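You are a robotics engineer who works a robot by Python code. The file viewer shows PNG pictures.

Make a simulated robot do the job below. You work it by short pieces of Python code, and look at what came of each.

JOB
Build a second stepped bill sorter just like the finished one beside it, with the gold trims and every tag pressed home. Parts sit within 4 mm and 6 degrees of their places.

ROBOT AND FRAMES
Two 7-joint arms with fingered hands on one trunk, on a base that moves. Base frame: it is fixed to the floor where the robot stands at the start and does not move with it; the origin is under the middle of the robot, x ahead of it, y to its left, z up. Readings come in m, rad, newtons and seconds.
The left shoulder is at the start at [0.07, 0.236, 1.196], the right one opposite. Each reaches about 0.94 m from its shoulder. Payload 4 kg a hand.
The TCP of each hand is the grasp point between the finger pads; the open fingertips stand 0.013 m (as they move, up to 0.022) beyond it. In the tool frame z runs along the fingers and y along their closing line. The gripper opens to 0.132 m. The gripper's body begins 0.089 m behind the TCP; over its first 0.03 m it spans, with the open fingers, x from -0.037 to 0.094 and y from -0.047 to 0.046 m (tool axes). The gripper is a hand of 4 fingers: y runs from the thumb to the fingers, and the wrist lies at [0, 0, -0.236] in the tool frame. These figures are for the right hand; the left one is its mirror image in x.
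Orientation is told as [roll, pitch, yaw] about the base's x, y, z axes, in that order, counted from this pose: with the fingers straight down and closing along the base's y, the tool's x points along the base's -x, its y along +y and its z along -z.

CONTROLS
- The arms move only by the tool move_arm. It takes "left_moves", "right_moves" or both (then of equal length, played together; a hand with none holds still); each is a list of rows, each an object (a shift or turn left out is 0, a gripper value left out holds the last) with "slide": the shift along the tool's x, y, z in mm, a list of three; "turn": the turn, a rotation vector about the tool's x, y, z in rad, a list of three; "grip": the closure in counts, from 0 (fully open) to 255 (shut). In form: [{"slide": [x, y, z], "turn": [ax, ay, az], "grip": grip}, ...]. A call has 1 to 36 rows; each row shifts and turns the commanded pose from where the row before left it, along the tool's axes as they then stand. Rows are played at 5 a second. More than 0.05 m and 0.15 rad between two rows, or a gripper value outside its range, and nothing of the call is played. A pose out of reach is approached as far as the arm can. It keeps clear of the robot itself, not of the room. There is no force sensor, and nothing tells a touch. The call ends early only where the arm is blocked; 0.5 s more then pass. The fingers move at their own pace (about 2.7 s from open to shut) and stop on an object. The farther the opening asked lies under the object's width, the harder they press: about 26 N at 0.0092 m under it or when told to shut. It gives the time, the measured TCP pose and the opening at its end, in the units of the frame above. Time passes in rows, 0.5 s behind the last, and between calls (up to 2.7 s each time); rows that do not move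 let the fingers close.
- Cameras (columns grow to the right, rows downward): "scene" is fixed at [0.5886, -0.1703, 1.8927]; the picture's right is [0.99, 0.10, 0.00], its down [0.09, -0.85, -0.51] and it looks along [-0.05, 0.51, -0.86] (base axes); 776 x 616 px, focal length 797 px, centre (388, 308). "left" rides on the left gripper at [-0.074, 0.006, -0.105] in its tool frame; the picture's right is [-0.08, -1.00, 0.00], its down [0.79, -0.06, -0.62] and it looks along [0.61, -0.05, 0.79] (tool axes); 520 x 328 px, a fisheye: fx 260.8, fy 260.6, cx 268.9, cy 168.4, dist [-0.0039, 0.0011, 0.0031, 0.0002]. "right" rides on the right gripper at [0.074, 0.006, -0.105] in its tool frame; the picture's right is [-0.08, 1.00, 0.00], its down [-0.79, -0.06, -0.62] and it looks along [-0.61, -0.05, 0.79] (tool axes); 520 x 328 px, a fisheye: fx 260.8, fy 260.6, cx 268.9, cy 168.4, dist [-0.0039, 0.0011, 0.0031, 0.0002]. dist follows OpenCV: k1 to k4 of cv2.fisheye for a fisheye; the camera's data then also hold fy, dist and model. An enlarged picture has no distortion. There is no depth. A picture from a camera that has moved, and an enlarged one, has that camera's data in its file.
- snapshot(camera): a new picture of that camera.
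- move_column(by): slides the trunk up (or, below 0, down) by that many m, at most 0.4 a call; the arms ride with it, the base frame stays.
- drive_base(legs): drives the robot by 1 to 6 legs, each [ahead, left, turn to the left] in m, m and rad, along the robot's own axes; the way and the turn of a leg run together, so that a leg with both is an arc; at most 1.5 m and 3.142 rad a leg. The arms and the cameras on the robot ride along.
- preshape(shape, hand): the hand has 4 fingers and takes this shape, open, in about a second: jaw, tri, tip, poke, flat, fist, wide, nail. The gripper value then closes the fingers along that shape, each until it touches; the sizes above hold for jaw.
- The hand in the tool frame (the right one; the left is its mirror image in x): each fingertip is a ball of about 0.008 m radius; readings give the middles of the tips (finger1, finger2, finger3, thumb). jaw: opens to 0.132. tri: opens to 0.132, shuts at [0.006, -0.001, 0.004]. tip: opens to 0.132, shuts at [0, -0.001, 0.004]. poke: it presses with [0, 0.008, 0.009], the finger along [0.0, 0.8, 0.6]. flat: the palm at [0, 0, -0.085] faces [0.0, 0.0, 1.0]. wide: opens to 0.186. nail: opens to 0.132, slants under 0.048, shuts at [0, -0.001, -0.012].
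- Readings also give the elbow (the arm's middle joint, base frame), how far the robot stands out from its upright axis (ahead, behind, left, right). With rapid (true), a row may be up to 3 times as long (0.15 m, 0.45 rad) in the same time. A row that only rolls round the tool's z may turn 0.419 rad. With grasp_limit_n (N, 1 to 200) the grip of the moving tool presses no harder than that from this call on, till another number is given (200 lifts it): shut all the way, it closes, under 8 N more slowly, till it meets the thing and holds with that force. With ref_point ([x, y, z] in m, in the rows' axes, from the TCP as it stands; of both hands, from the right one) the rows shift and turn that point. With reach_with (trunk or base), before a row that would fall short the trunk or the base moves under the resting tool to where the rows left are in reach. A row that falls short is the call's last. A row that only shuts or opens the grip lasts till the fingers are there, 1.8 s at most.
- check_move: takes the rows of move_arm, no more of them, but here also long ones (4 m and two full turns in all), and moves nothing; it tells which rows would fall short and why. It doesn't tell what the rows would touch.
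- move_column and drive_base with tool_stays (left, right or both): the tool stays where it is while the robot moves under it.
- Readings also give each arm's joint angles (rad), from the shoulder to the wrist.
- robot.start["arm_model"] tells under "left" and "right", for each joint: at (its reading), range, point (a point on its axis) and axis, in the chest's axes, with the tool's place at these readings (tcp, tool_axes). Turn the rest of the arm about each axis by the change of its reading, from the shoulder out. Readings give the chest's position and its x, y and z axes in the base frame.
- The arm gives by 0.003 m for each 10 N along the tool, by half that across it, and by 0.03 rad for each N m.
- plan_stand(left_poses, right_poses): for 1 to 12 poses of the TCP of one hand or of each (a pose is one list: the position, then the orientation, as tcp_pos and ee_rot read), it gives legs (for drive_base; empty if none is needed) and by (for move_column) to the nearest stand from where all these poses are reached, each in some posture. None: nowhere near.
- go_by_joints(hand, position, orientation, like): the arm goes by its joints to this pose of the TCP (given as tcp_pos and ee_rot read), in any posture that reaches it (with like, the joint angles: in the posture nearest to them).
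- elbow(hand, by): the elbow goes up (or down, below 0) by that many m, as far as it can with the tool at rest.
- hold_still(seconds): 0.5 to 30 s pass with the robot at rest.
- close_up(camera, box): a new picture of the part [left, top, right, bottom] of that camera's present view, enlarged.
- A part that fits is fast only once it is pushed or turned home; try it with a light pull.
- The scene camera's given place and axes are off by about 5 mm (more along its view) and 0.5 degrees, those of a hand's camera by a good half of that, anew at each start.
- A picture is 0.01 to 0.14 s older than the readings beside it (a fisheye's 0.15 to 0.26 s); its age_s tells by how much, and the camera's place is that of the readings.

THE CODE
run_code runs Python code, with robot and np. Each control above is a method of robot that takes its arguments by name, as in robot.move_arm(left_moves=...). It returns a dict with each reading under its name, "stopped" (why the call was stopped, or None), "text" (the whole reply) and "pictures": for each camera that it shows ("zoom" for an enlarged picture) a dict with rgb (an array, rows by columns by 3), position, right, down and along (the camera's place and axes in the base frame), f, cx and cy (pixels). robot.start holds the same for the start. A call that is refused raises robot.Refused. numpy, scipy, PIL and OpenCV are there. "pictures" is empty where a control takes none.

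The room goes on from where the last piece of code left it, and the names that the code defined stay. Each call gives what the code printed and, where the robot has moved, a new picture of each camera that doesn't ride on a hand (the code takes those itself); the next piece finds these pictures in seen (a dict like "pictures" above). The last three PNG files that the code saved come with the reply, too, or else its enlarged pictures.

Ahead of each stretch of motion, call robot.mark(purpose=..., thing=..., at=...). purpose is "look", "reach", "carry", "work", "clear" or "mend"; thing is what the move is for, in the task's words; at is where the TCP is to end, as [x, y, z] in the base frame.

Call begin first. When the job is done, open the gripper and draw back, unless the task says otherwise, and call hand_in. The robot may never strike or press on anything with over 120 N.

Request:
begin()

```text
The code runs in /workdir/runs/start0.
time: 0.0
left_tcp_pos: [0.362, 0.4958, 1.0817]
left_ee_rot: [-0.002, 0.001, 0.001]
left_finger_gap: 0.1315
left_shape: jaw
left_fingertips: [[-0.0229, 0.0741, 0.0055], [-0.0007, 0.0743, 0.0057], [0.0233, 0.0742, 0.0052], [0.0004, -0.0758, 0.0035]]
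left_joint angles: [0.134, 2.466, -0.253, 2.049, -1.03, 0.74, -2.632]
left_elbow: [0.0624, 0.4588, 1.4618]
right_tcp_pos: [0.4818, 0.0578, 1.1349]
right_ee_rot: [-0.001, -0.001, 0.0]
right_finger_gap: 0.1321
right_shape: jaw
right_fingertips: [[0.0231, 0.0741, 0.0054], [0.0, 0.0733, 0.0048], [-0.0234, 0.0745, 0.0052], [0.0003, -0.0749, 0.0039]]
right_joint angles: [2.327, -0.017, -1.815, 1.412, -1.461, 0.784, 1.377]
right_elbow: [0.3253, -0.2, 1.4306]
trunk travel left (down, up): [-0.675, 0.265]
robot x, y, heading: [0.0014, 0.003, 0.0]
stands out: [0.532, 0.288, 0.579, 0.295]
chest position: [0.0034, 0.002, 1.1951]
chest axes: [[1.0, 0.0, -0.0026], [0.0, 1.0, -0.0019], [0.0026, 0.0019, 1.0]]
at 0 s; pictures: scene
```

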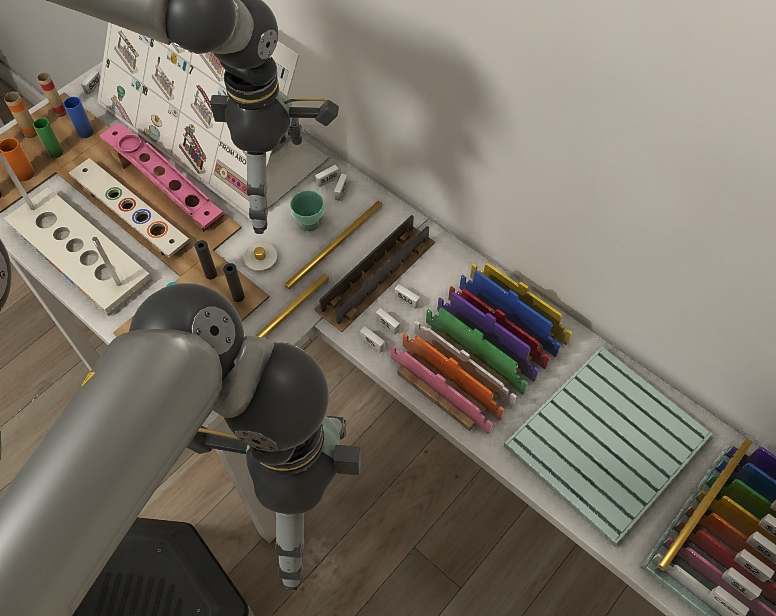

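```python
import json
print(robot.start.keys())
for k,v in robot.start.items():
    if k not in ('pictures','text'): print(k, v)
print({k:{kk:vv for kk,vv in v.items() if kk!='rgb'} for k,v in robot.start['pictures'].items()})
from PIL import Image
def sv(p,name): Image.fromarray(np.asarray(p['rgb']).astype(np.uint8)).save(name)
r=robot.close_up(camera='scene', box=[580,380,776,616]); print(r['text']); 
print({k:{kk:(vv if kk!='rgb' else vv.shape) for kk,vv in v.items()} for k,v in r['pictures'].items()})
sv(r['pictures']['zoom'],'a.png')
r=robot.close_up(camera='scene', box=[350,240,590,450]); sv(r['pictures']['zoom'],'b.png')
r=robot.close_up(camera='scene', box=[230,150,450,350]); sv(r['pictures']['zoom'],'c.png')
```

```text
dict_keys(['stopped', 'text', 'time', 'left_tcp_pos', 'left_ee_rot', 'left_finger_gap', 'left_shape', 'left_fingertips', 'left_joint angles', 'left_elbow', 'right_tcp_pos', 'right_ee_rot', 'right_finger_gap', 'right_shape', 'right_fingertips', 'right_joint angles', 'right_elbow', 'trunk travel left (down, up)', 'robot x, y, heading', 'stands out', 'chest position', 'chest axes', 'pictures', 'arm_model'])
stopped None
time 0.0
left_tcp_pos [0.362, 0.4958, 1.0817]
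left_ee_rot [-0.002, 0.001, 0.001]
left_finger_gap 0.1315
left_shape jaw
left_fingertips [[-0.0229, 0.0741, 0.0055], [-0.0007, 0.0743, 0.0057], [0.0233, 0.0742, 0.0052], [0.0004, -0.0758, 0.0035]]
left_joint angles [0.134, 2.466, -0.253, 2.049, -1.03, 0.74, -2.632]
left_elbow [0.0624, 0.4588, 1.4618]
right_tcp_pos [0.4818, 0.0578, 1.1349]
right_ee_rot [-0.001, -0.001, 0.0]
right_finger_gap 0.1321
right_shape jaw
right_fingertips [[0.0231, 0.0741, 0.0054], [0.0, 0.0733, 0.0048], [-0.0234, 0.0745, 0.0052], [0.0003, -0.0749, 0.0039]]
right_joint angles [2.327, -0.017, -1.815, 1.412, -1.461, 0.784, 1.377]
right_elbow [0.3253, -0.2, 1.4306]
trunk travel left (down, up) [-0.675, 0.265]
robot x, y, heading [0.0014, 0.003, 0.0]
stands out [0.532, 0.288, 0.579, 0.295]
chest position [0.0034, 0.002, 1.1951]
chest axes [[1.0, 0.0, -0.0026], [0.0, 1.0, -0.0019], [0.0026, 0.0019, 1.0]]
arm_model {'left': {'at': [0.13422, 2.46685, -0.25377, 2.04884, -1.0294, 0.73985, -2.63213], 'range': [[-1.15192, 2.96706], [-0.40143, 2.56563], [-2.56563, 2.56563], [0.03491, 2.51327], [-1.46608, 1.46608], [-2.00713, 2.00713], [-3.00197, 3.00197]], 'point': [[0.0669, 0.16, 0.0008], [0.0669, 0.2332, 0.0009], [0.0558, 0.2982, 0.0816], [0.0607, 0.4559, 0.2693], [0.3294, 0.4445, 0.185], [0.3554, 0.4909, 0.1272], [0.3557, 0.491, 0.0722]], 'axis': [[0.0, -1.0, -0.0019], [0.9907, -0.0003, 0.1363], [0.1065, -0.6232, -0.7748], [-0.1663, 0.7571, -0.6318], [-0.3565, -0.6435, -0.6773], [-0.8736, 0.4866, -0.0026], [-0.0044, -0.0025, 1.0]], 'slides': [False, False, False, False, False, False, False], 'tcp': [0.3565, 0.4915, -0.1091], 'tool_axes': [[-1.0, -0.0012, -0.0044], [-0.0012, 1.0, 0.0025], [0.0044, 0.0025, -1.0]]}, 'right': {'at': [2.32617, -0.01798, -1.81549, 1.4111, -1.46014, 0.78313, 1.37776], 'range': [[-1.15192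, 2.96706], [-0.40143, 2.56563], [-2.56563, 2.56563], [0.03491, 2.51327], [-1.46608, 1.46608], [-2.00713, 2.00713], [-3.00197, 3.00197]], 'point': [[0.0669, -0.1645, 0.0001], [0.0669, -0.2378, 0.0], [0.1425, -0.236, 0.0716], [0.3239, -0.2015, 0.2329], [0.4205, 0.0633, 0.2343], [0.4751, 0.0529, 0.1789], [0.4754, 0.053, 0.1239]], 'axis': [[0.0, -1.0, -0.0019], [0.6875, 0.0014, -0.7262], [0.7261, 0.0167, 0.6874], [-0.6702, 0.2409, 0.702], [0.6924, -0.1378, 0.7082], [0.1917, 0.9815, 0.0035], [0.0045, 0.0027, -1.0]], 'slides': [False, False, False, False, False, False, False], 'tcp': [0.4762, 0.0535, -0.0574], 'tool_axes': [[-1.0, -0.0001, -0.0045], [-0.0001, 1.0, 0.0027], [0.0045, 0.0027, -1.0]]}}
{'scene': {'position': array([ 0.5886, -0.1703,  1.8927]), 'right': array([0.9947, 0.1027, 0.    ]), 'down': array([ 0.0882, -0.854 , -0.5128]), 'along': array([-0.0527,  0.5101, -0.8585]), 'f': 797.0, 'cx': 388.0, 'cy': 308.0, 'age_s': 0.037}, 'right': {'position': array([0.4092, 0.0636, 1.2399]), 'right': array([ 0.0771,  0.997 , -0.0024]), 'down': array([ 0.7852, -0.0591,  0.6164]), 'along': array([ 0.6145, -0.0493, -0.7875]), 'f': 260.8, 'cx': 268.9, 'cy': 168.4, 'fy': 260.6, 'dist': array([-0.0039,  0.0011,  0.0031,  0.0002]), 'model': 'fisheye', 'age_s': 0.174}, 'left': {'position': array([0.4363, 0.5017, 1.1876]), 'right': array([ 0.0789, -0.9969,  0.002 ]), 'down': array([-0.7848, -0.0609,  0.6168]), 'along': array([-0.6148, -0.0503, -0.787 ]), 'f': 260.8, 'cx': 268.9, 'cy': 168.4, 'fy': 260.6, 'dist': array([-0.0039,  0.0011,  0.0031,  0.0002]), 'model': 'fisheye', 'age_s': 0.18}}
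2.61 times; it has an f, cx and cy of its own
{'zoom': {'position': array([ 0.5886, -0.1703,  1.8927]), 'right': array([0.9947, 0.1027, 0.    ]), 'down': array([ 0.0882, -0.854 , -0.5128]), 'along': array([-0.0527,  0.5101, -0.8585]), 'f': 2080.3, 'cx': -236.7, 'cy': -187.9, 'age_s': 0.037, 'rgb': (616, 776, 3)}}
at 0 s; pictures: a.png, b.png, c.png
```

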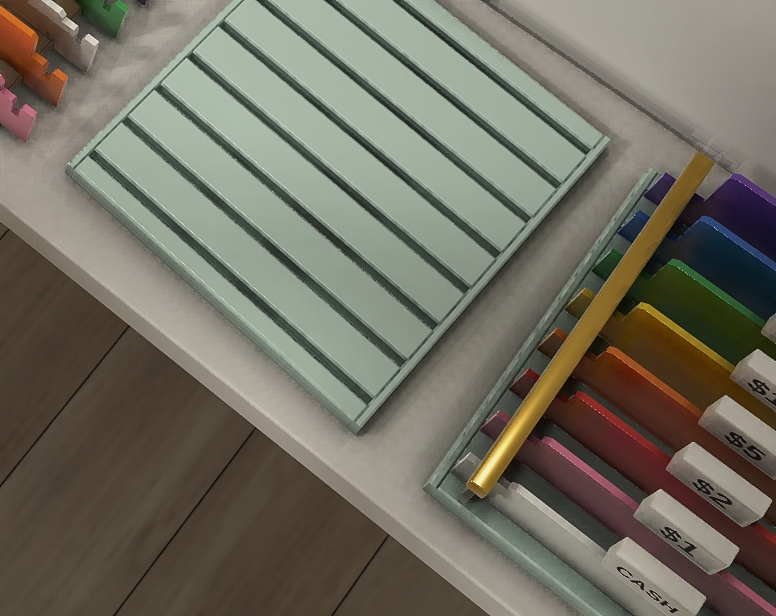

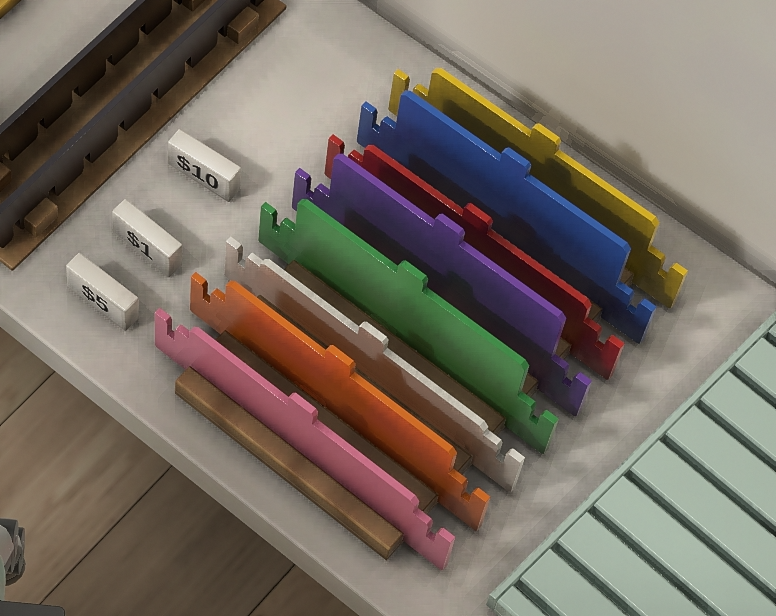

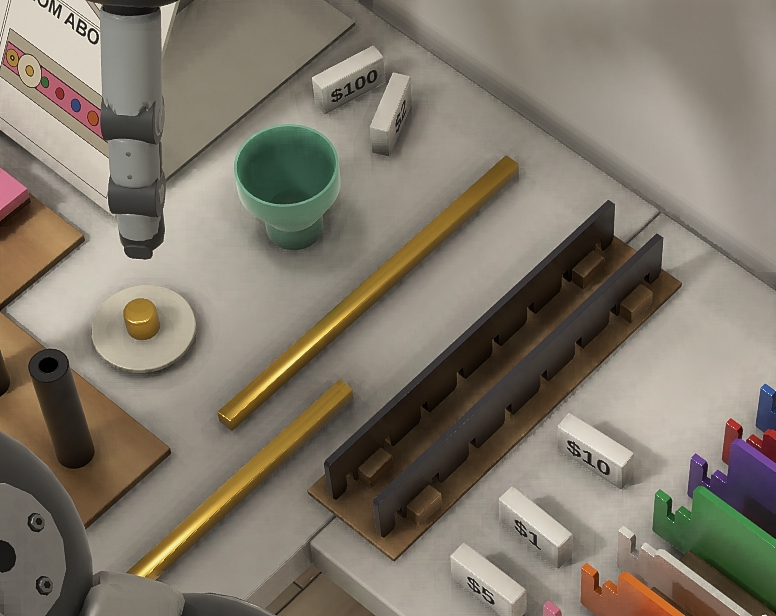

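```python
for c in ['left','right']:
    r=robot.snapshot(camera=c); p=r['pictures'][c]
    Image.fromarray(p['rgb']).resize((1040,656),Image.LANCZOS).save(c+'.png')
r=robot.close_up(camera='scene', box=[0,0,300,330]); sv(r['pictures']['zoom'],'c.png')
```

```text
at 0 s; pictures: left.png, right.png, c.png
```

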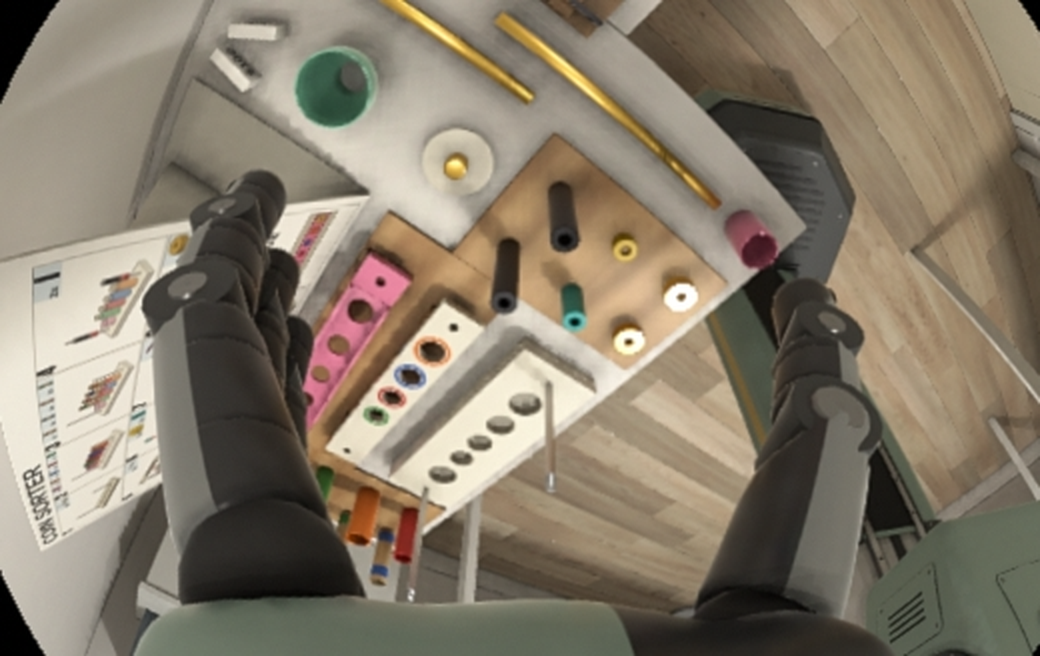

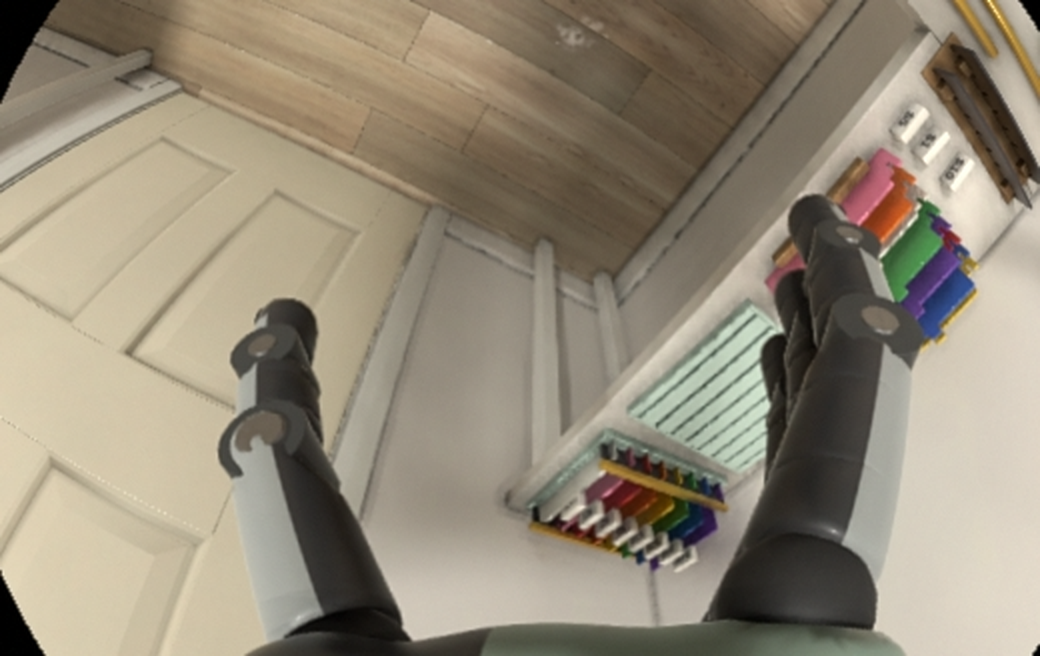

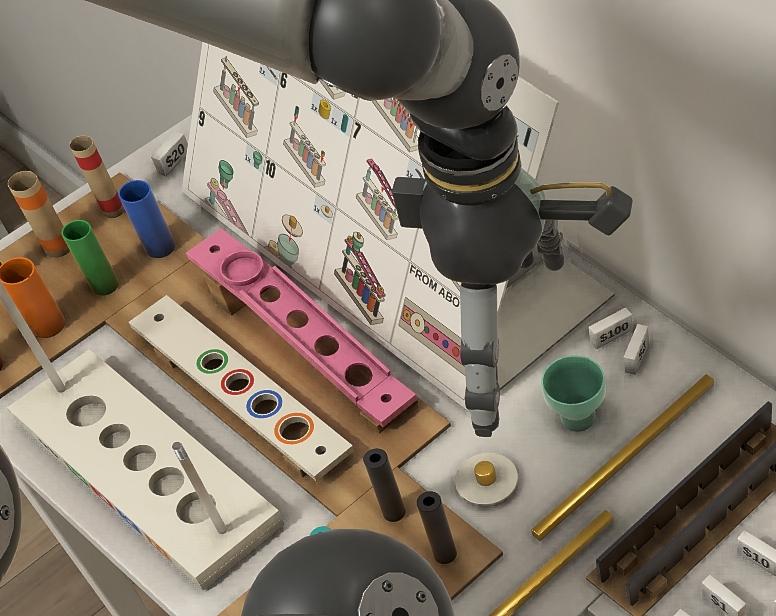

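```python
r=robot.close_up(camera='right', box=[245,200,385,300]); sv(r['pictures']['zoom'],'a.png'); print(r['text'])
r=robot.close_up(camera='scene', box=[650,430,776,560]); sv(r['pictures']['zoom'],'b.png')
r=robot.close_up(camera='scene', box=[646,500,776,616]); sv(r['pictures']['zoom'],'c.png')
```

```text
3.17 times; it has an f, cx and cy of its own
at 0 s; pictures: a.png, b.png, c.png
```

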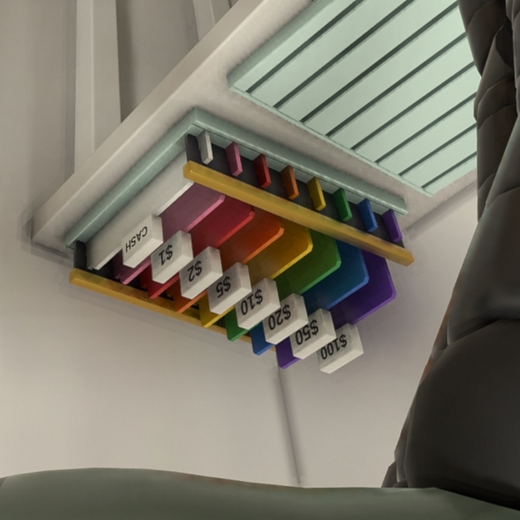

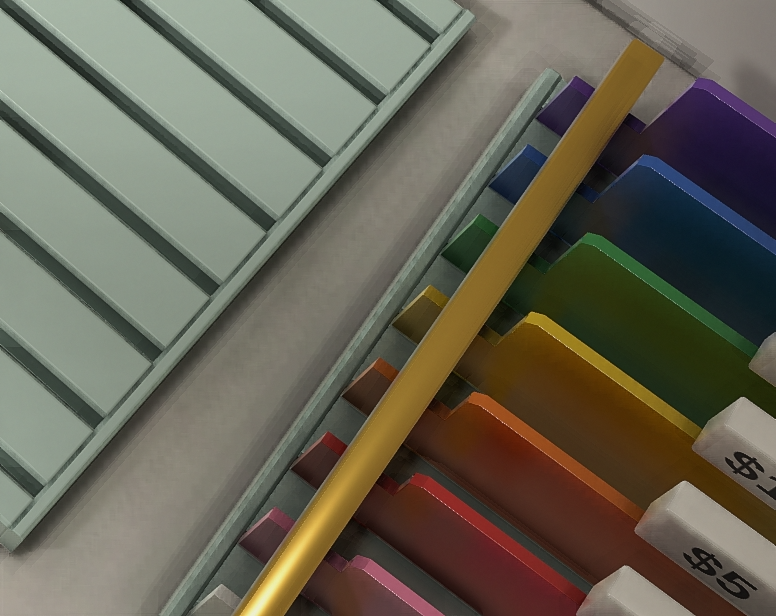

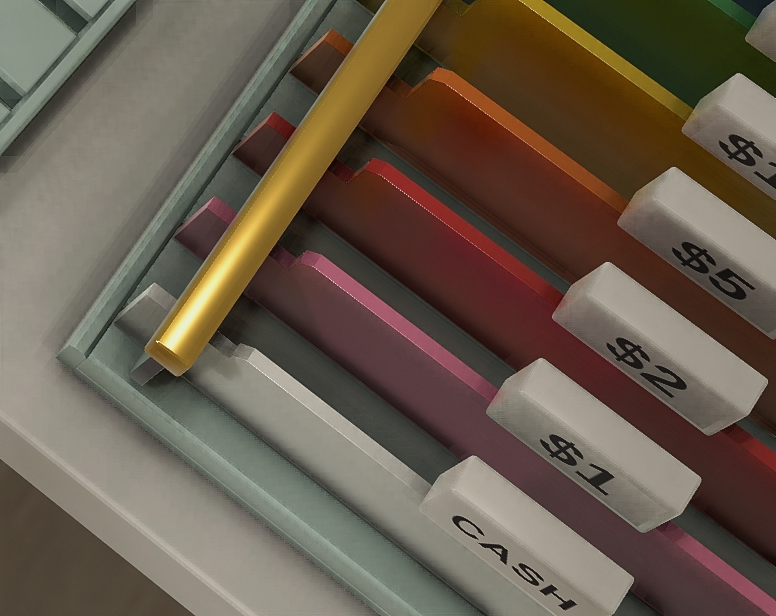

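```python
r=robot.close_up(camera='left', box=[80,0,260,130]); sv(r['pictures']['zoom'],'a.png'); print(r['text'])
r=robot.close_up(camera='left', box=[240,0,420,200]); sv(r['pictures']['zoom'],'b.png')
r=robot.close_up(camera='left', box=[40,170,280,328]); sv(r['pictures']['zoom'],'c.png')
```

```text
1.89 times; it has an f, cx and cy of its own
at 0 s; pictures: a.png, b.png, c.png
```

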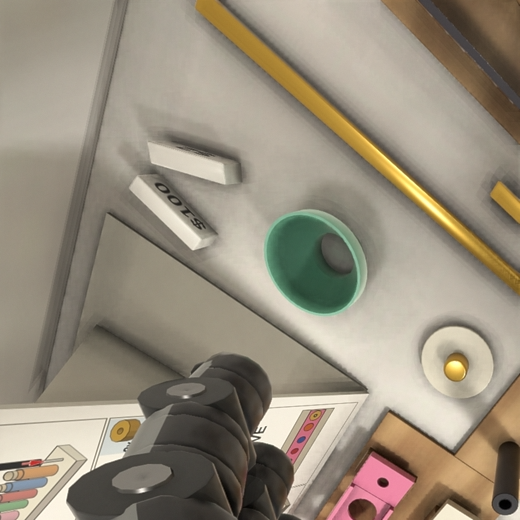

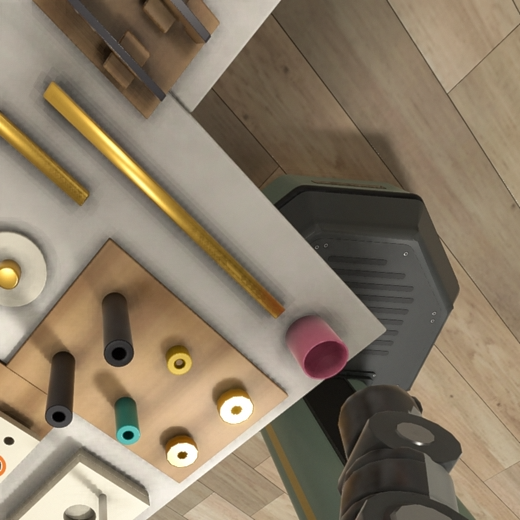

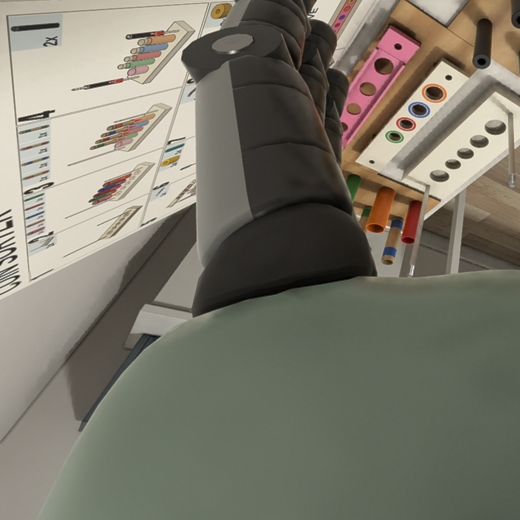

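```python
r=robot.close_up(camera='scene', box=[30,20,160,130]); sv(r['pictures']['zoom'],'a.png'); print(r['text'])
r=robot.close_up(camera='scene', box=[260,120,390,230]); sv(r['pictures']['zoom'],'b.png')
r=robot.close_up(camera='scene', box=[330,260,460,370]); sv(r['pictures']['zoom'],'c.png')
```

```text
5.60 times; it has an f, cx and cy of its own
at 0 s; pictures: a.png, b.png, c.png
```

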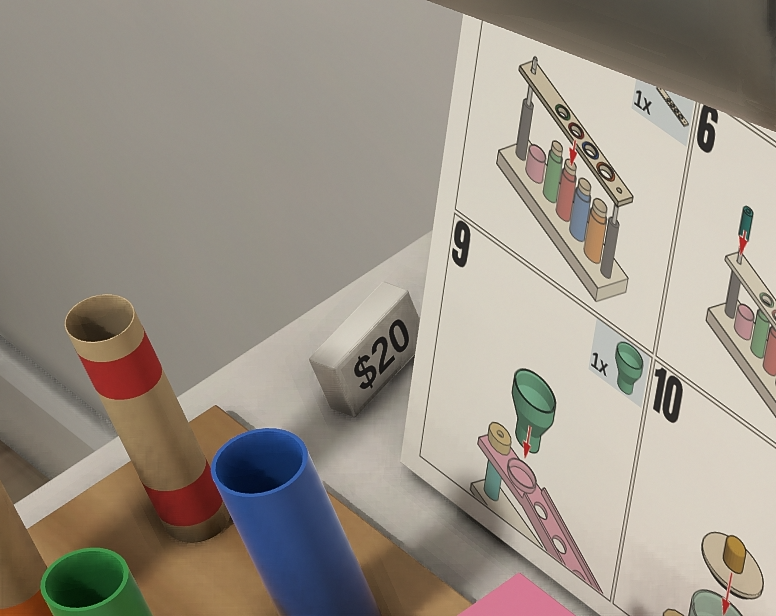

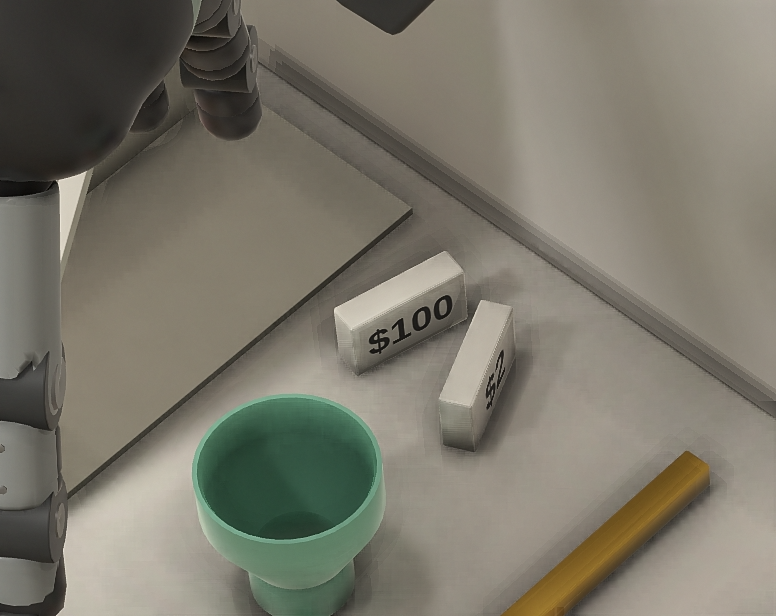

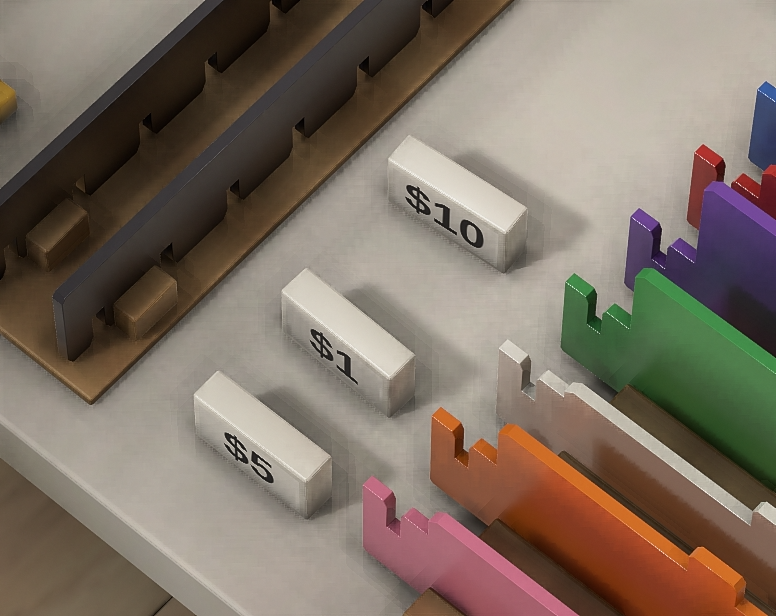

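```python
import cv2, pickle
from scipy.spatial.transform import Rotation as Rot
from PIL import ImageDraw
np.set_printoptions(precision=4,suppress=True,linewidth=160)
def ray(p,u,v):
    x=(u-p['cx'])/p['f']; y=(v-p['cy'])/p.get('fy',p['f'])
    if p.get('model')=='fisheye':
        td=np.hypot(x,y); k=p['dist']; t=td
        for _ in range(10): t=td/(1+k[0]*t**2+k[1]*t**4+k[2]*t**6+k[3]*t**8)
        s=np.sin(t)/max(td,1e-9); d=np.array([x*s,y*s,np.cos(t)])
    else: d=np.array([x,y,1.])
    w=d[0]*p['right']+d[1]*p['down']+d[2]*p['along']
    return np.array(p['position']),w/np.linalg.norm(w)
def proj(p,P):
    P=np.asarray(P,float); d=P-p['position']
    x=d@p['right']; y=d@p['down']; z=d@p['along']
    if p.get('model')=='fisheye':
        r=np.hypot(x,y); t=np.arctan2(r,z); k=p['dist']
        td=t*(1+k[0]*t**2+k[1]*t**4+k[2]*t**6+k[3]*t**8); s=td/np.maximum(r,1e-9)
        return np.stack([p['cx']+p['f']*x*s,p['cy']+p.get('fy',p['f'])*y*s],-1)
    return np.stack([p['cx']+p['f']*x/z,p['cy']+p.get('fy',p['f'])*y/z],-1)
def onz(p,u,v,z):
    o,d=ray(p,u,v); return o+d*(z-o[2])/d[2]
def tri(obs):
    A=np.zeros((3,3));b=np.zeros(3);R=[]
    for p,u,v in obs:
        o,d=ray(p,u,v); M=np.eye(3)-np.outer(d,d); A+=M;b+=M@o;R.append((o,M))
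    X=np.linalg.solve(A,b); return X,[round(float(np.linalg.norm(M@(X-o)))*1000,1) for o,M in R]
def zoom(cam,box): return robot.close_up(camera=cam,box=[int(round(b)) for b in box])['pictures']['zoom']
def snap(cam): return robot.snapshot(camera=cam)['pictures'][cam]
Z={}
Z['s_c']=zoom('scene',[230,150,450,350])
Z['l_a']=zoom('left',[80,0,260,130]); Z['l_b']=zoom('left',[240,0,420,200])
Z['s_a']=zoom('scene',[580,380,776,616]); Z['r_a']=zoom('right',[245,200,385,300])
Z['s_t']=zoom('scene',[260,120,390,230])
S0=snap('scene')
# holder front corners
print('holder corner',tri([(Z['s_c'],308,492),(Z['l_b'],150,116)]))
print('tray corner',tri([(Z['s_c'],170,453),(Z['l_b'],111,239)]))
print('sheet foot corner',tri([(Z['s_t'],412,208),(Z['l_a'],107,213)]))
print('knob',tri([(Z['s_c'],141,310),(Z['l_a'],455,368)]))
print('base corner',tri([(Z['s_a'],357,430),(Z['r_a'],228,78)]))
print('model corner',tri([(Z['s_a'],425,487),(Z['r_a'],195,118)]))
```

```text
holder corner (array([0.4056, 0.4614, 0.8038]), [0.5, 0.5])
tray corner (array([0.3296, 0.4783, 0.8023]), [0.1, 0.1])
sheet foot corner (array([0.3836, 0.7771, 0.8059]), [1.5, 1.5])
knob (array([0.3043, 0.5513, 0.8241]), [0.6, 0.6])
base corner (array([0.8649, 0.1362, 0.8075]), [0.3, 0.3])
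model corner (array([0.8955, 0.1095, 0.8174]), [1.0, 1.0])
at 0 s; pictures: 020_zoom.png, 021_zoom.png, 022_zoom.png
```

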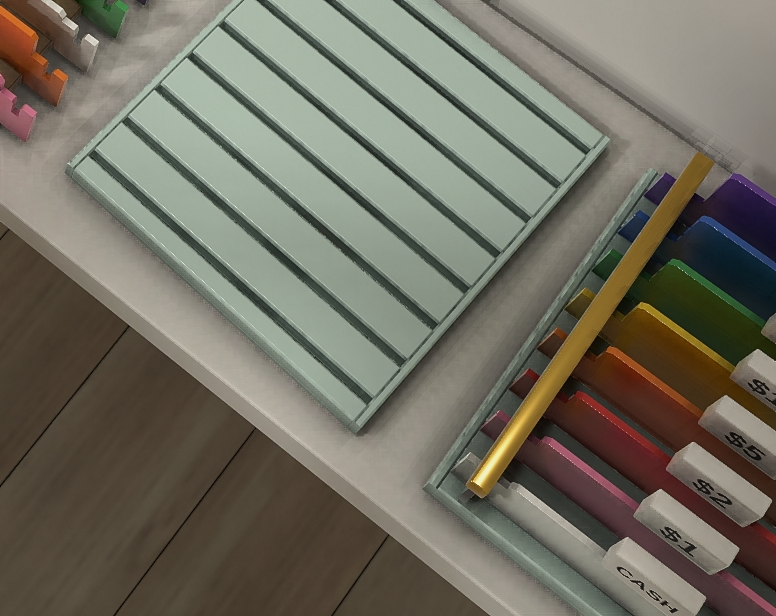

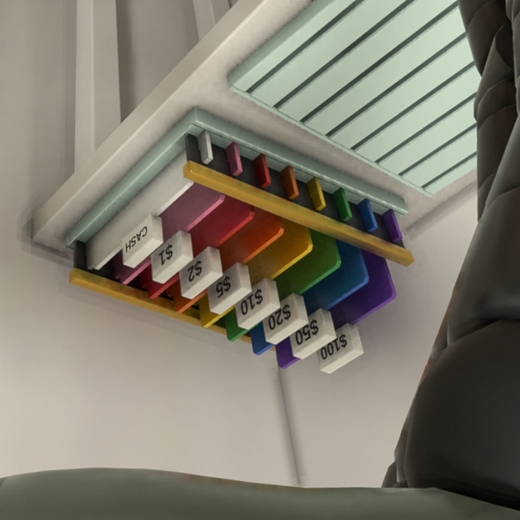

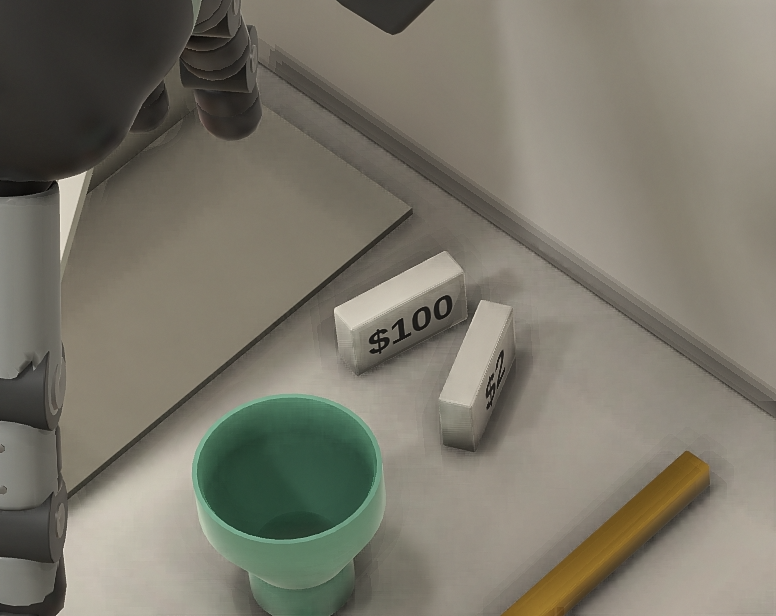

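```python
for uv in [(316,322),(500,468),(670,604),(430,222),(600,343),(770,462)]:
    print(uv,onz(S0,*uv,0.80))
a=onz(S0,316,322,.8); b=onz(S0,670,604,.8); print(np.degrees(np.arctan2(*(b-a)[[1,0]])))
for uv in [(66,167),(357,430),(609,141)]: print('base',onz(Z['s_a'],*uv,0.81))
def ortho(p,origin,ang,ur,vr,z,res=0.001):
    eu=np.array([np.cos(ang),np.sin(ang),0]); ev=np.array([-np.sin(ang),np.cos(ang),0])
    us=np.arange(ur[0],ur[1],res); vs=np.arange(vr[1],vr[0],-res)
    U,V=np.meshgrid(us,vs)
    P=np.array([origin[0],origin[1],z])+U[...,None]*eu+V[...,None]*ev
    q=proj(p,P).astype(np.float32)
    return cv2.remap(np.asarray(p['rgb']),q[...,0]-0.0,q[...,1]-0.0,cv2.INTER_CUBIC)
im=ortho(S0,(0,0),np.arctan2(*(b-a)[[1,0]]),(-0.8,1.0),(0.2,1.1),0.80,0.0015)
Image.fromarray(im).save('a.png')
```

```text
(316, 322) [0.411  0.4416 0.8   ]
(500, 468) [0.7077 0.231  0.8   ]
(670, 604) [0.9345 0.0685 0.8   ]
(430, 222) [0.5753 0.6564 0.8   ]
(600, 343) [0.8562 0.4497 0.8   ]
(770, 462) [1.0919 0.2796 0.8   ]
-35.479231094143486
base [0.7112 0.2639 0.81  ]
base [0.8643 0.1358 0.81  ]
base [1.0099 0.31   0.81  ]
at 0 s; pictures: a.png
```

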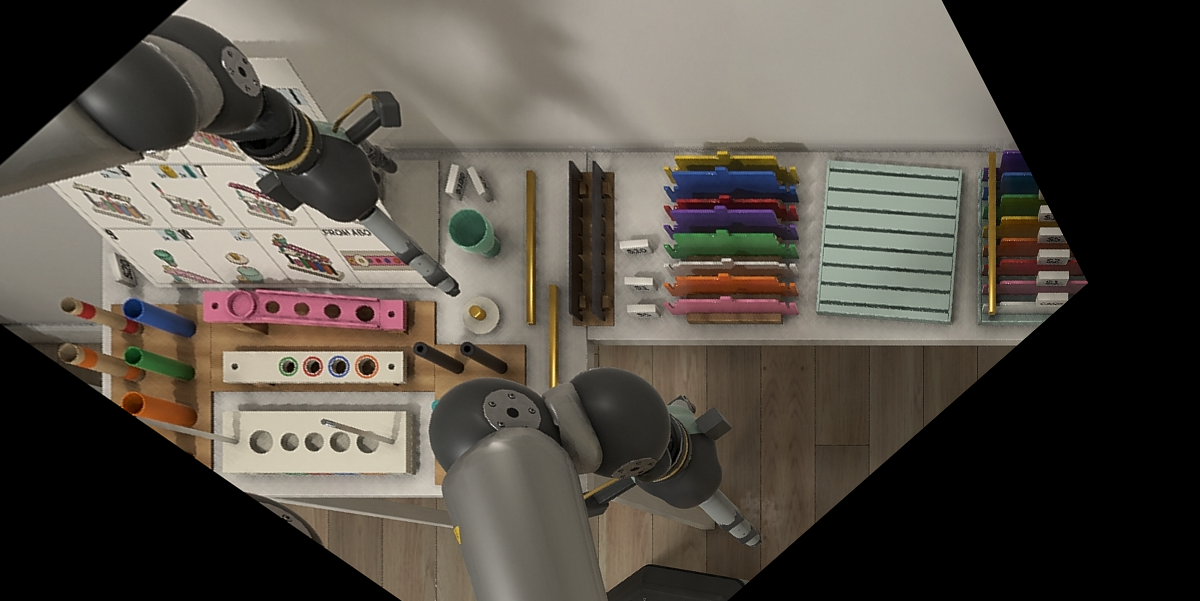

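```python
ANG=np.radians(-35.5)
EU=np.array([np.cos(ANG),np.sin(ANG),0]); EV=np.array([-np.sin(ANG),np.cos(ANG),0]); EZ=np.array([0,0,1.])
RB=np.stack([EU,EV,EZ],1)
def B(P): return np.asarray(P)@RB
def W(p): return RB@np.asarray(p,float)
R0=snap('right'); L0=snap('left')
Z['r_f']=zoom('right',[190,60,370,200]); sv(Z['r_f'],'a.png')
Z['r_g']=zoom('right',[230,220,390,328]); sv(Z['r_g'],'b.png')
im=ortho(R0,(0,0),ANG,(-0.6,1.8),(-1.0,1.1),0.0,0.0025)
Image.fromarray(im).save('c.png')
```

```text
at 0 s; pictures: a.png, b.png, c.png
```

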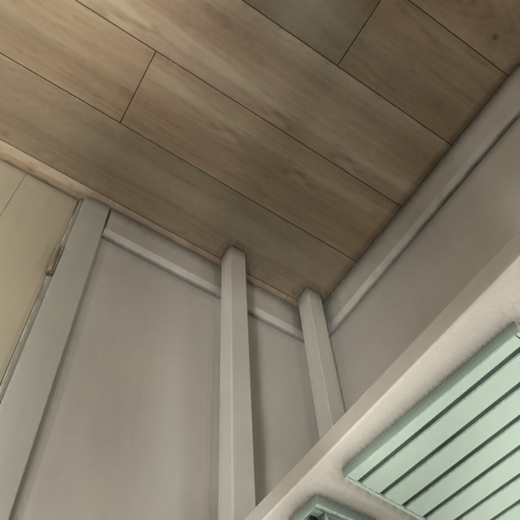

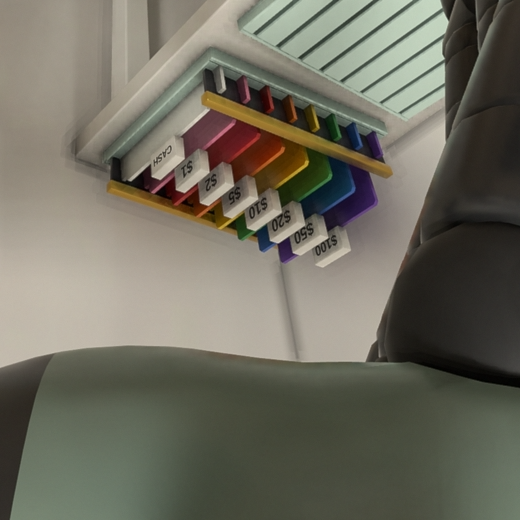

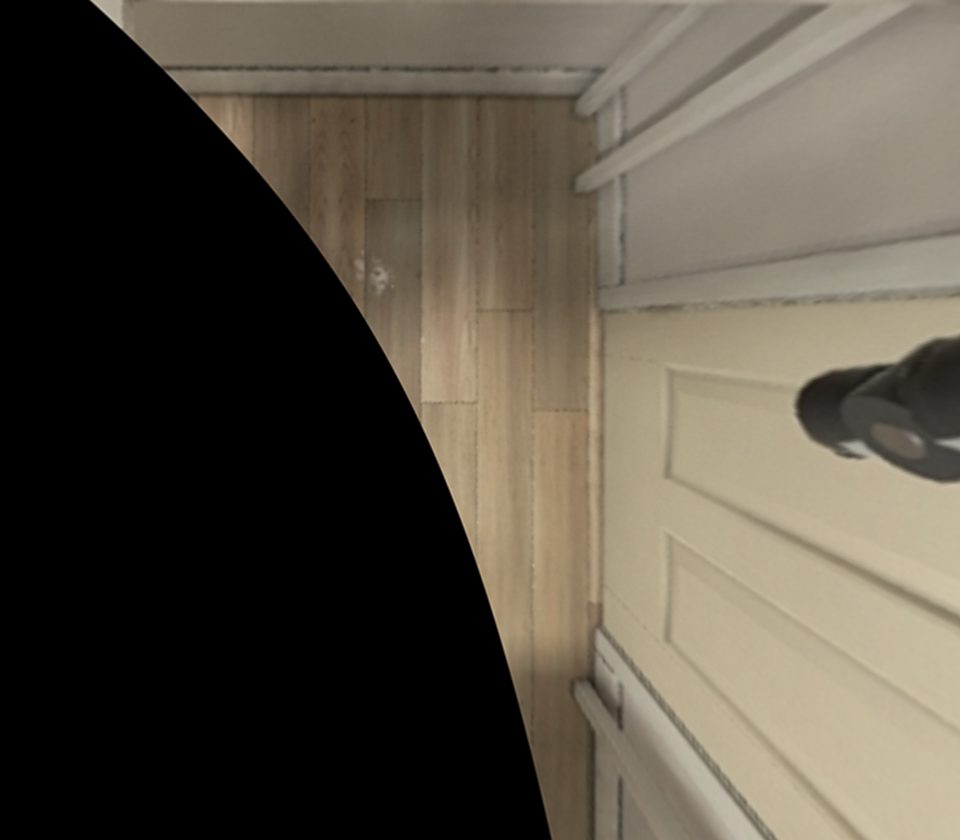

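```python
def z6(cam,cx,cy,k=6):
    w,h=(776,616) if cam=='scene' else (520,520)
    return zoom(cam,[cx-w/k/2,cy-h/k/2,cx+w/k/2,cy+h/k/2])
Z['k1']=z6('scene',450,310); Z['k2']=z6('scene',530,335); Z['k3']=z6('scene',470,395)
for n,k in zip('abc',['k1','k2','k3']): sv(Z[k],n+'.png'); print(Z[k]['f'],Z[k]['cx'],Z[k]['cy'])
```

```text
4757.4 17.9 296.1
4757.4 -459.6 146.8
4757.4 -101.5 -211.3
at 0 s; pictures: a.png, b.png, c.png
```

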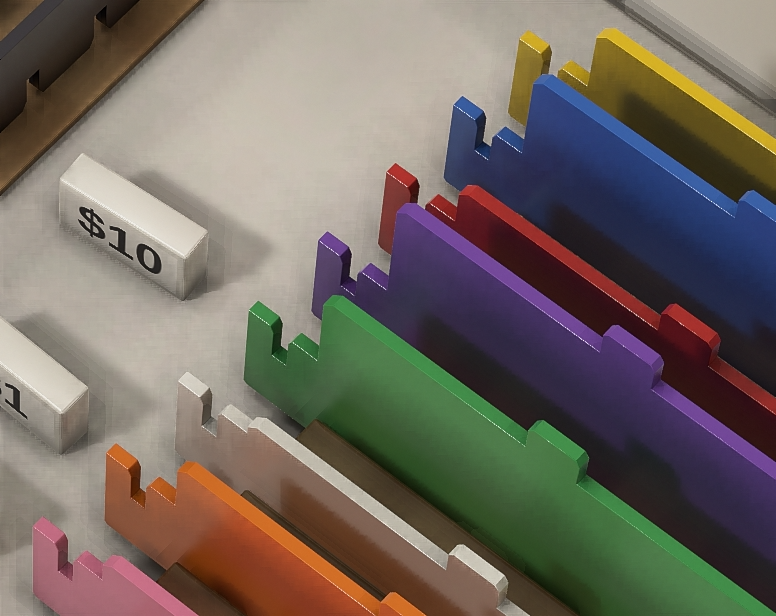

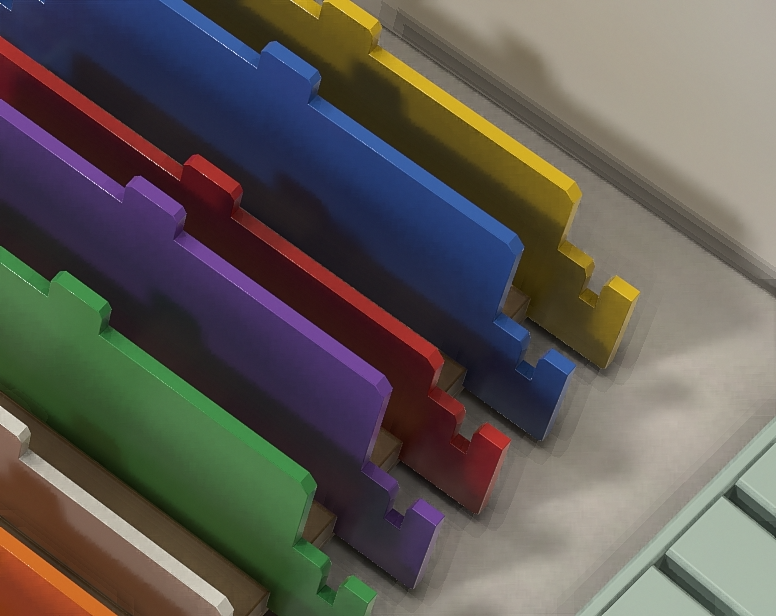

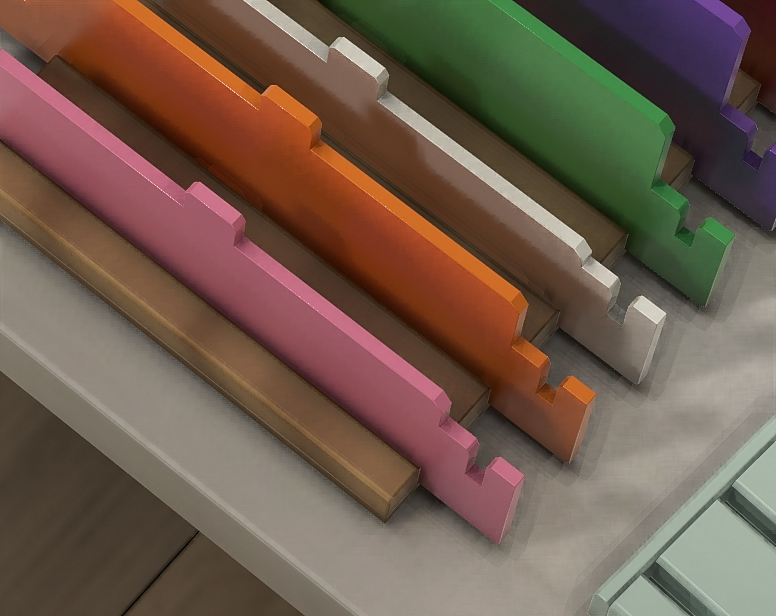

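```python
def onv(p,uu,vv,v):
    o,d=ray(p,uu,vv); o=B(o); d=B(d); return o+d*(v-o[1])/d[1]
def onu(p,uu,vv,u):
    o,d=ray(p,uu,vv); o=B(o); d=B(d); return o+d*(u-o[0])/d[0]
ZT=0.80
cor={'yellow':('k2',603,368),'blue':('k2',541,440),'red':('k2',476,515),'purple':('k2',412,591),'green':('k3',704,308),'white':('k3',638,384),'orange':('k3',569,463),'pink':('k3',500,544)}
for c,(k,a,b) in cor.items(): print(c,B(onz(Z[k],a,b,ZT)))
corl={'yellow':(509,116),'blue':(444,179),'red':(379,246),'purple':(312,312),'green':(244,380),'white':(176,448),'orange':(105,519),'pink':(33,593)}
for c,(a,b) in corl.items(): print(c,'L',B(onz(Z['k1'],a,b,ZT)))
def face(p,o,e1,e2,r1,r2,res):
    a=np.arange(r1[0],r1[1],res); b=np.arange(r2[1],r2[0],-res)
    A,Bb=np.meshgrid(a,b); P=np.asarray(o)+A[...,None]*e1+Bb[...,None]*e2
    q=proj(p,P).astype(np.float32)
    return cv2.remap(np.asarray(p['rgb']),q[...,0],q[...,1],cv2.INTER_CUBIC)
Z['rack']=zoom('scene',[380,250,580,440])
v0=B(onz(Z['k3'],704,308,ZT))[1]
im=face(Z['rack'],W([0,v0,0.8]),EU,EZ,(0.18,0.42),(-0.01,0.11),0.0002)
def grid(im,r1,r2,res,step=0.01):
    I=Image.fromarray(im); d=ImageDraw.Draw(I)
    for a in np.arange(np.ceil(r1[0]/step)*step,r1[1],step):
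        x=(a-r1[0])/res; d.line([(x,0),(x,8)],fill=(255,0,0)); d.text((x+1,9),'%d'%round(a*1000),fill=(255,0,0))
    for b in np.arange(np.ceil(r2[0]/step)*step,r2[1],step):
        y=(r2[1]-b)/res; d.line([(0,y),(8,y)],fill=(255,0,0)); d.text((9,y-5),'%d'%round(b*1000),fill=(255,0,0))
    return I
grid(im,(0.18,0.42),(-0.01,0.11),0.0002).save('a.png')
```

```text
yellow [0.3983 0.8254 0.8   ]
blue [0.3984 0.7974 0.8   ]
red [0.3985 0.7687 0.8   ]
purple [0.3988 0.7405 0.8   ]
green [0.3987 0.7126 0.8   ]
white [0.3987 0.685  0.8   ]
orange [0.3986 0.6568 0.8   ]
pink [0.3989 0.6287 0.8   ]
yellow L [0.2093 0.8247 0.8   ]
blue L [0.2088 0.7971 0.8   ]
red L [0.209  0.7688 0.8   ]
purple L [0.2086 0.741  0.8   ]
green L [0.2085 0.7129 0.8   ]
white L [0.2083 0.6854 0.8   ]
orange L [0.2081 0.6571 0.8   ]
pink L [0.2084 0.6284 0.8   ]
at 0 s; pictures: a.png
```

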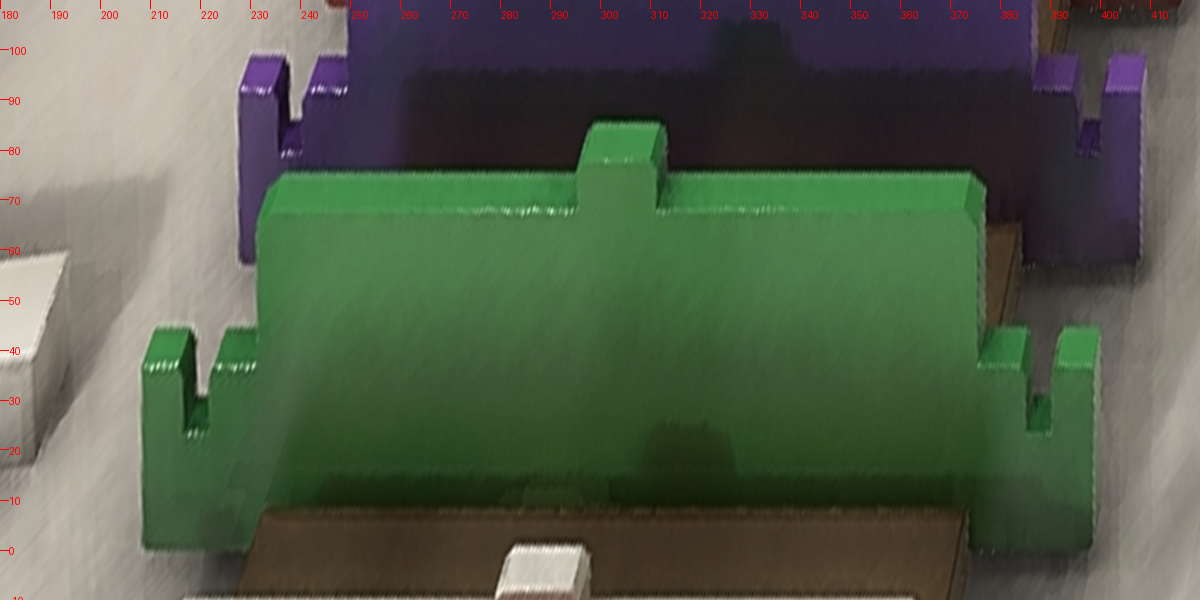

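```python
Z['base']=zoom('scene',[495,345,725,545])
r1=(0.40,0.67); r2=(0.60,0.89)
im=face(Z['base'],W([0,0,0.81]),EU,EV,r1,r2,0.00028)
grid(im,r1,r2,0.00028).save('a.png')
Z['b1']=z6('scene',610,500); sv(Z['b1'],'b.png')
Z['b2']=z6('scene',560,430); sv(Z['b2'],'c.png')
```

```text
at 0 s; pictures: a.png, b.png, c.png
```

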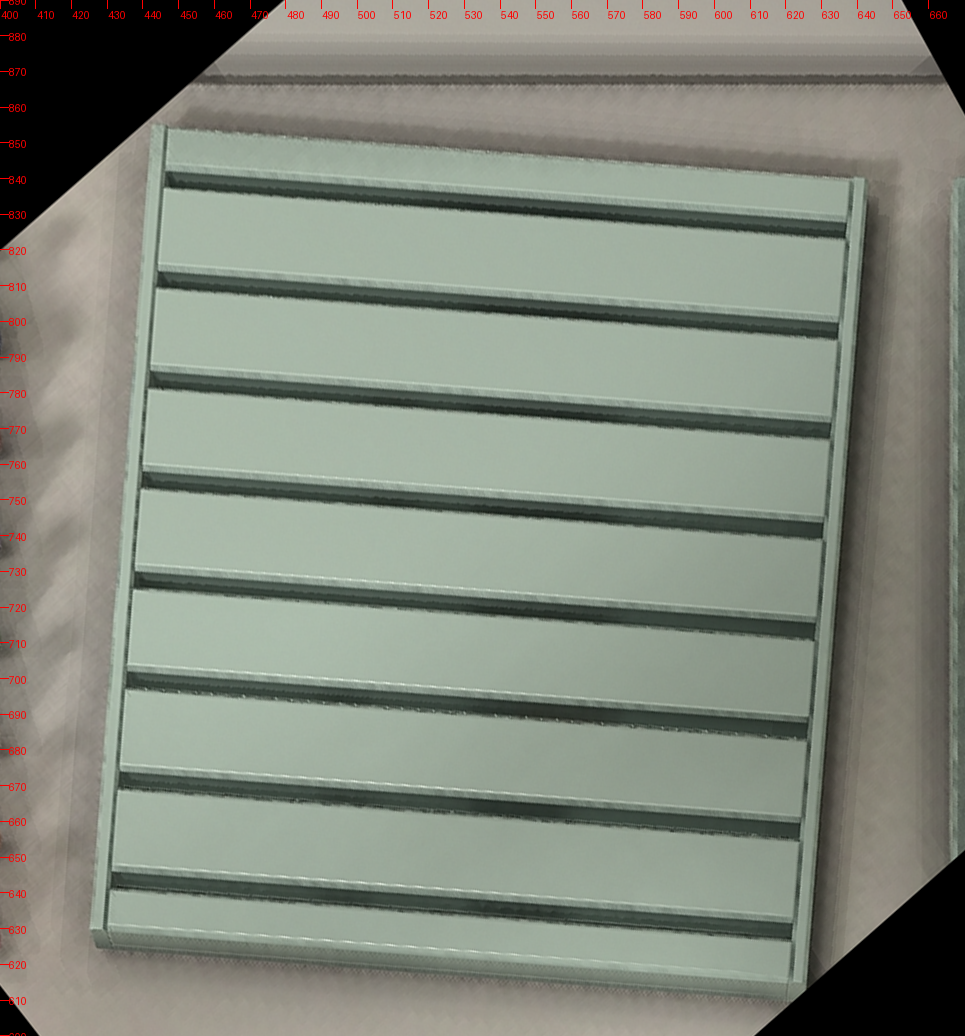

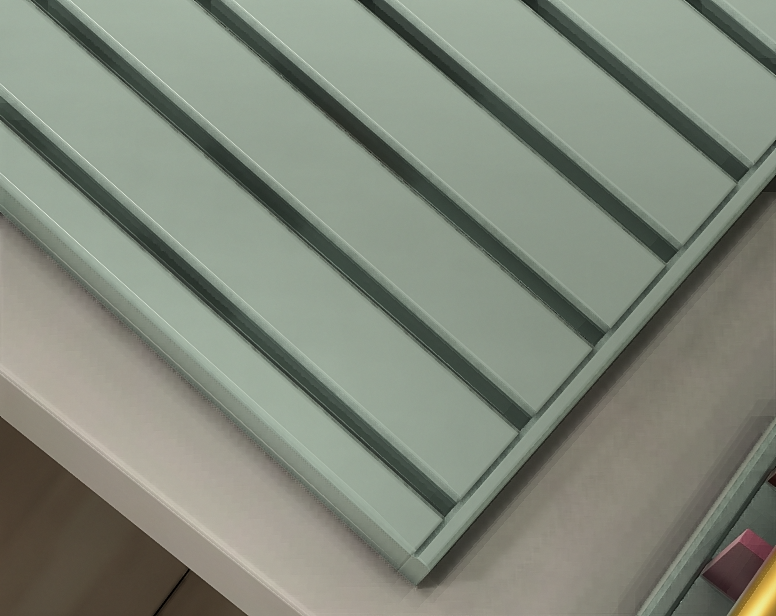

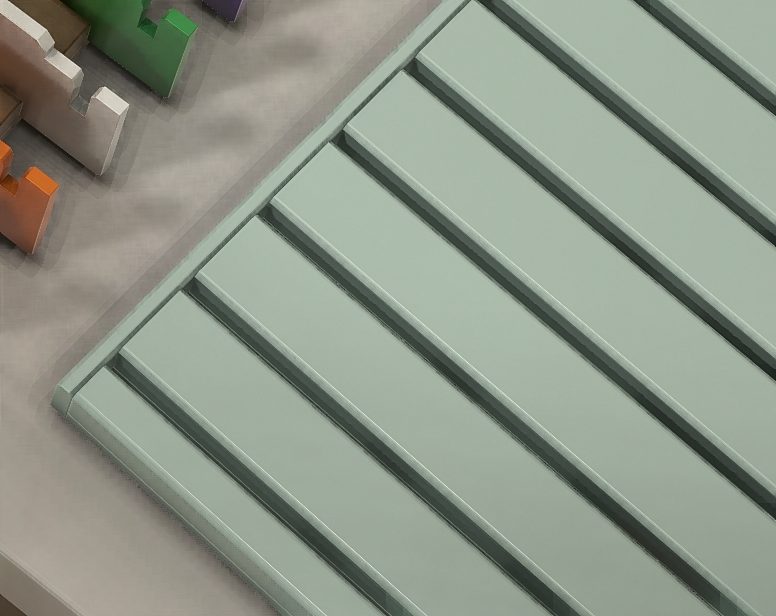

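```python
sv(zoom('scene',[0,330,360,616]),'a.png')
sv(zoom('left',[300,20,520,328]),'b.png')
sv(zoom('right',[100,60,480,328]),'c.png')
print(B(onz(S0,268,540,0)), B(onz(S0,278,530,0)))
for uv in [(136,520),(200,522),(245,600),(255,616),(78,616)]:
    print(uv,[onz(S0,*uv,z)[:2] for z in (0.15,0.25,0.35)])
print('corner',tri([(S0,200,524),(Z['l_b'],415,197)]))
```

```text
[0.0394 0.3865 0.    ] [0.0403 0.4187 0.    ]
(136, 520) [array([-0.0135,  0.2684]), array([0.021 , 0.2432]), array([0.0556, 0.2181])]
(200, 522) [array([0.1274, 0.2785]), array([0.1538, 0.2528]), array([0.1803, 0.227 ])]
(245, 600) [array([0.2574, 0.1275]), array([0.2764, 0.1104]), array([0.2954, 0.0933])]
(255, 616) [array([0.2841, 0.0984]), array([0.3016, 0.083 ]), array([0.3191, 0.0676])]
(78, 616) [array([-0.0802,  0.0608]), array([-0.0418,  0.0475]), array([-0.0034,  0.0343])]
corner (array([0.3002, 0.1553, 0.6265]), [44.8, 44.8])
at 0 s; pictures: a.png, b.png, c.png
```

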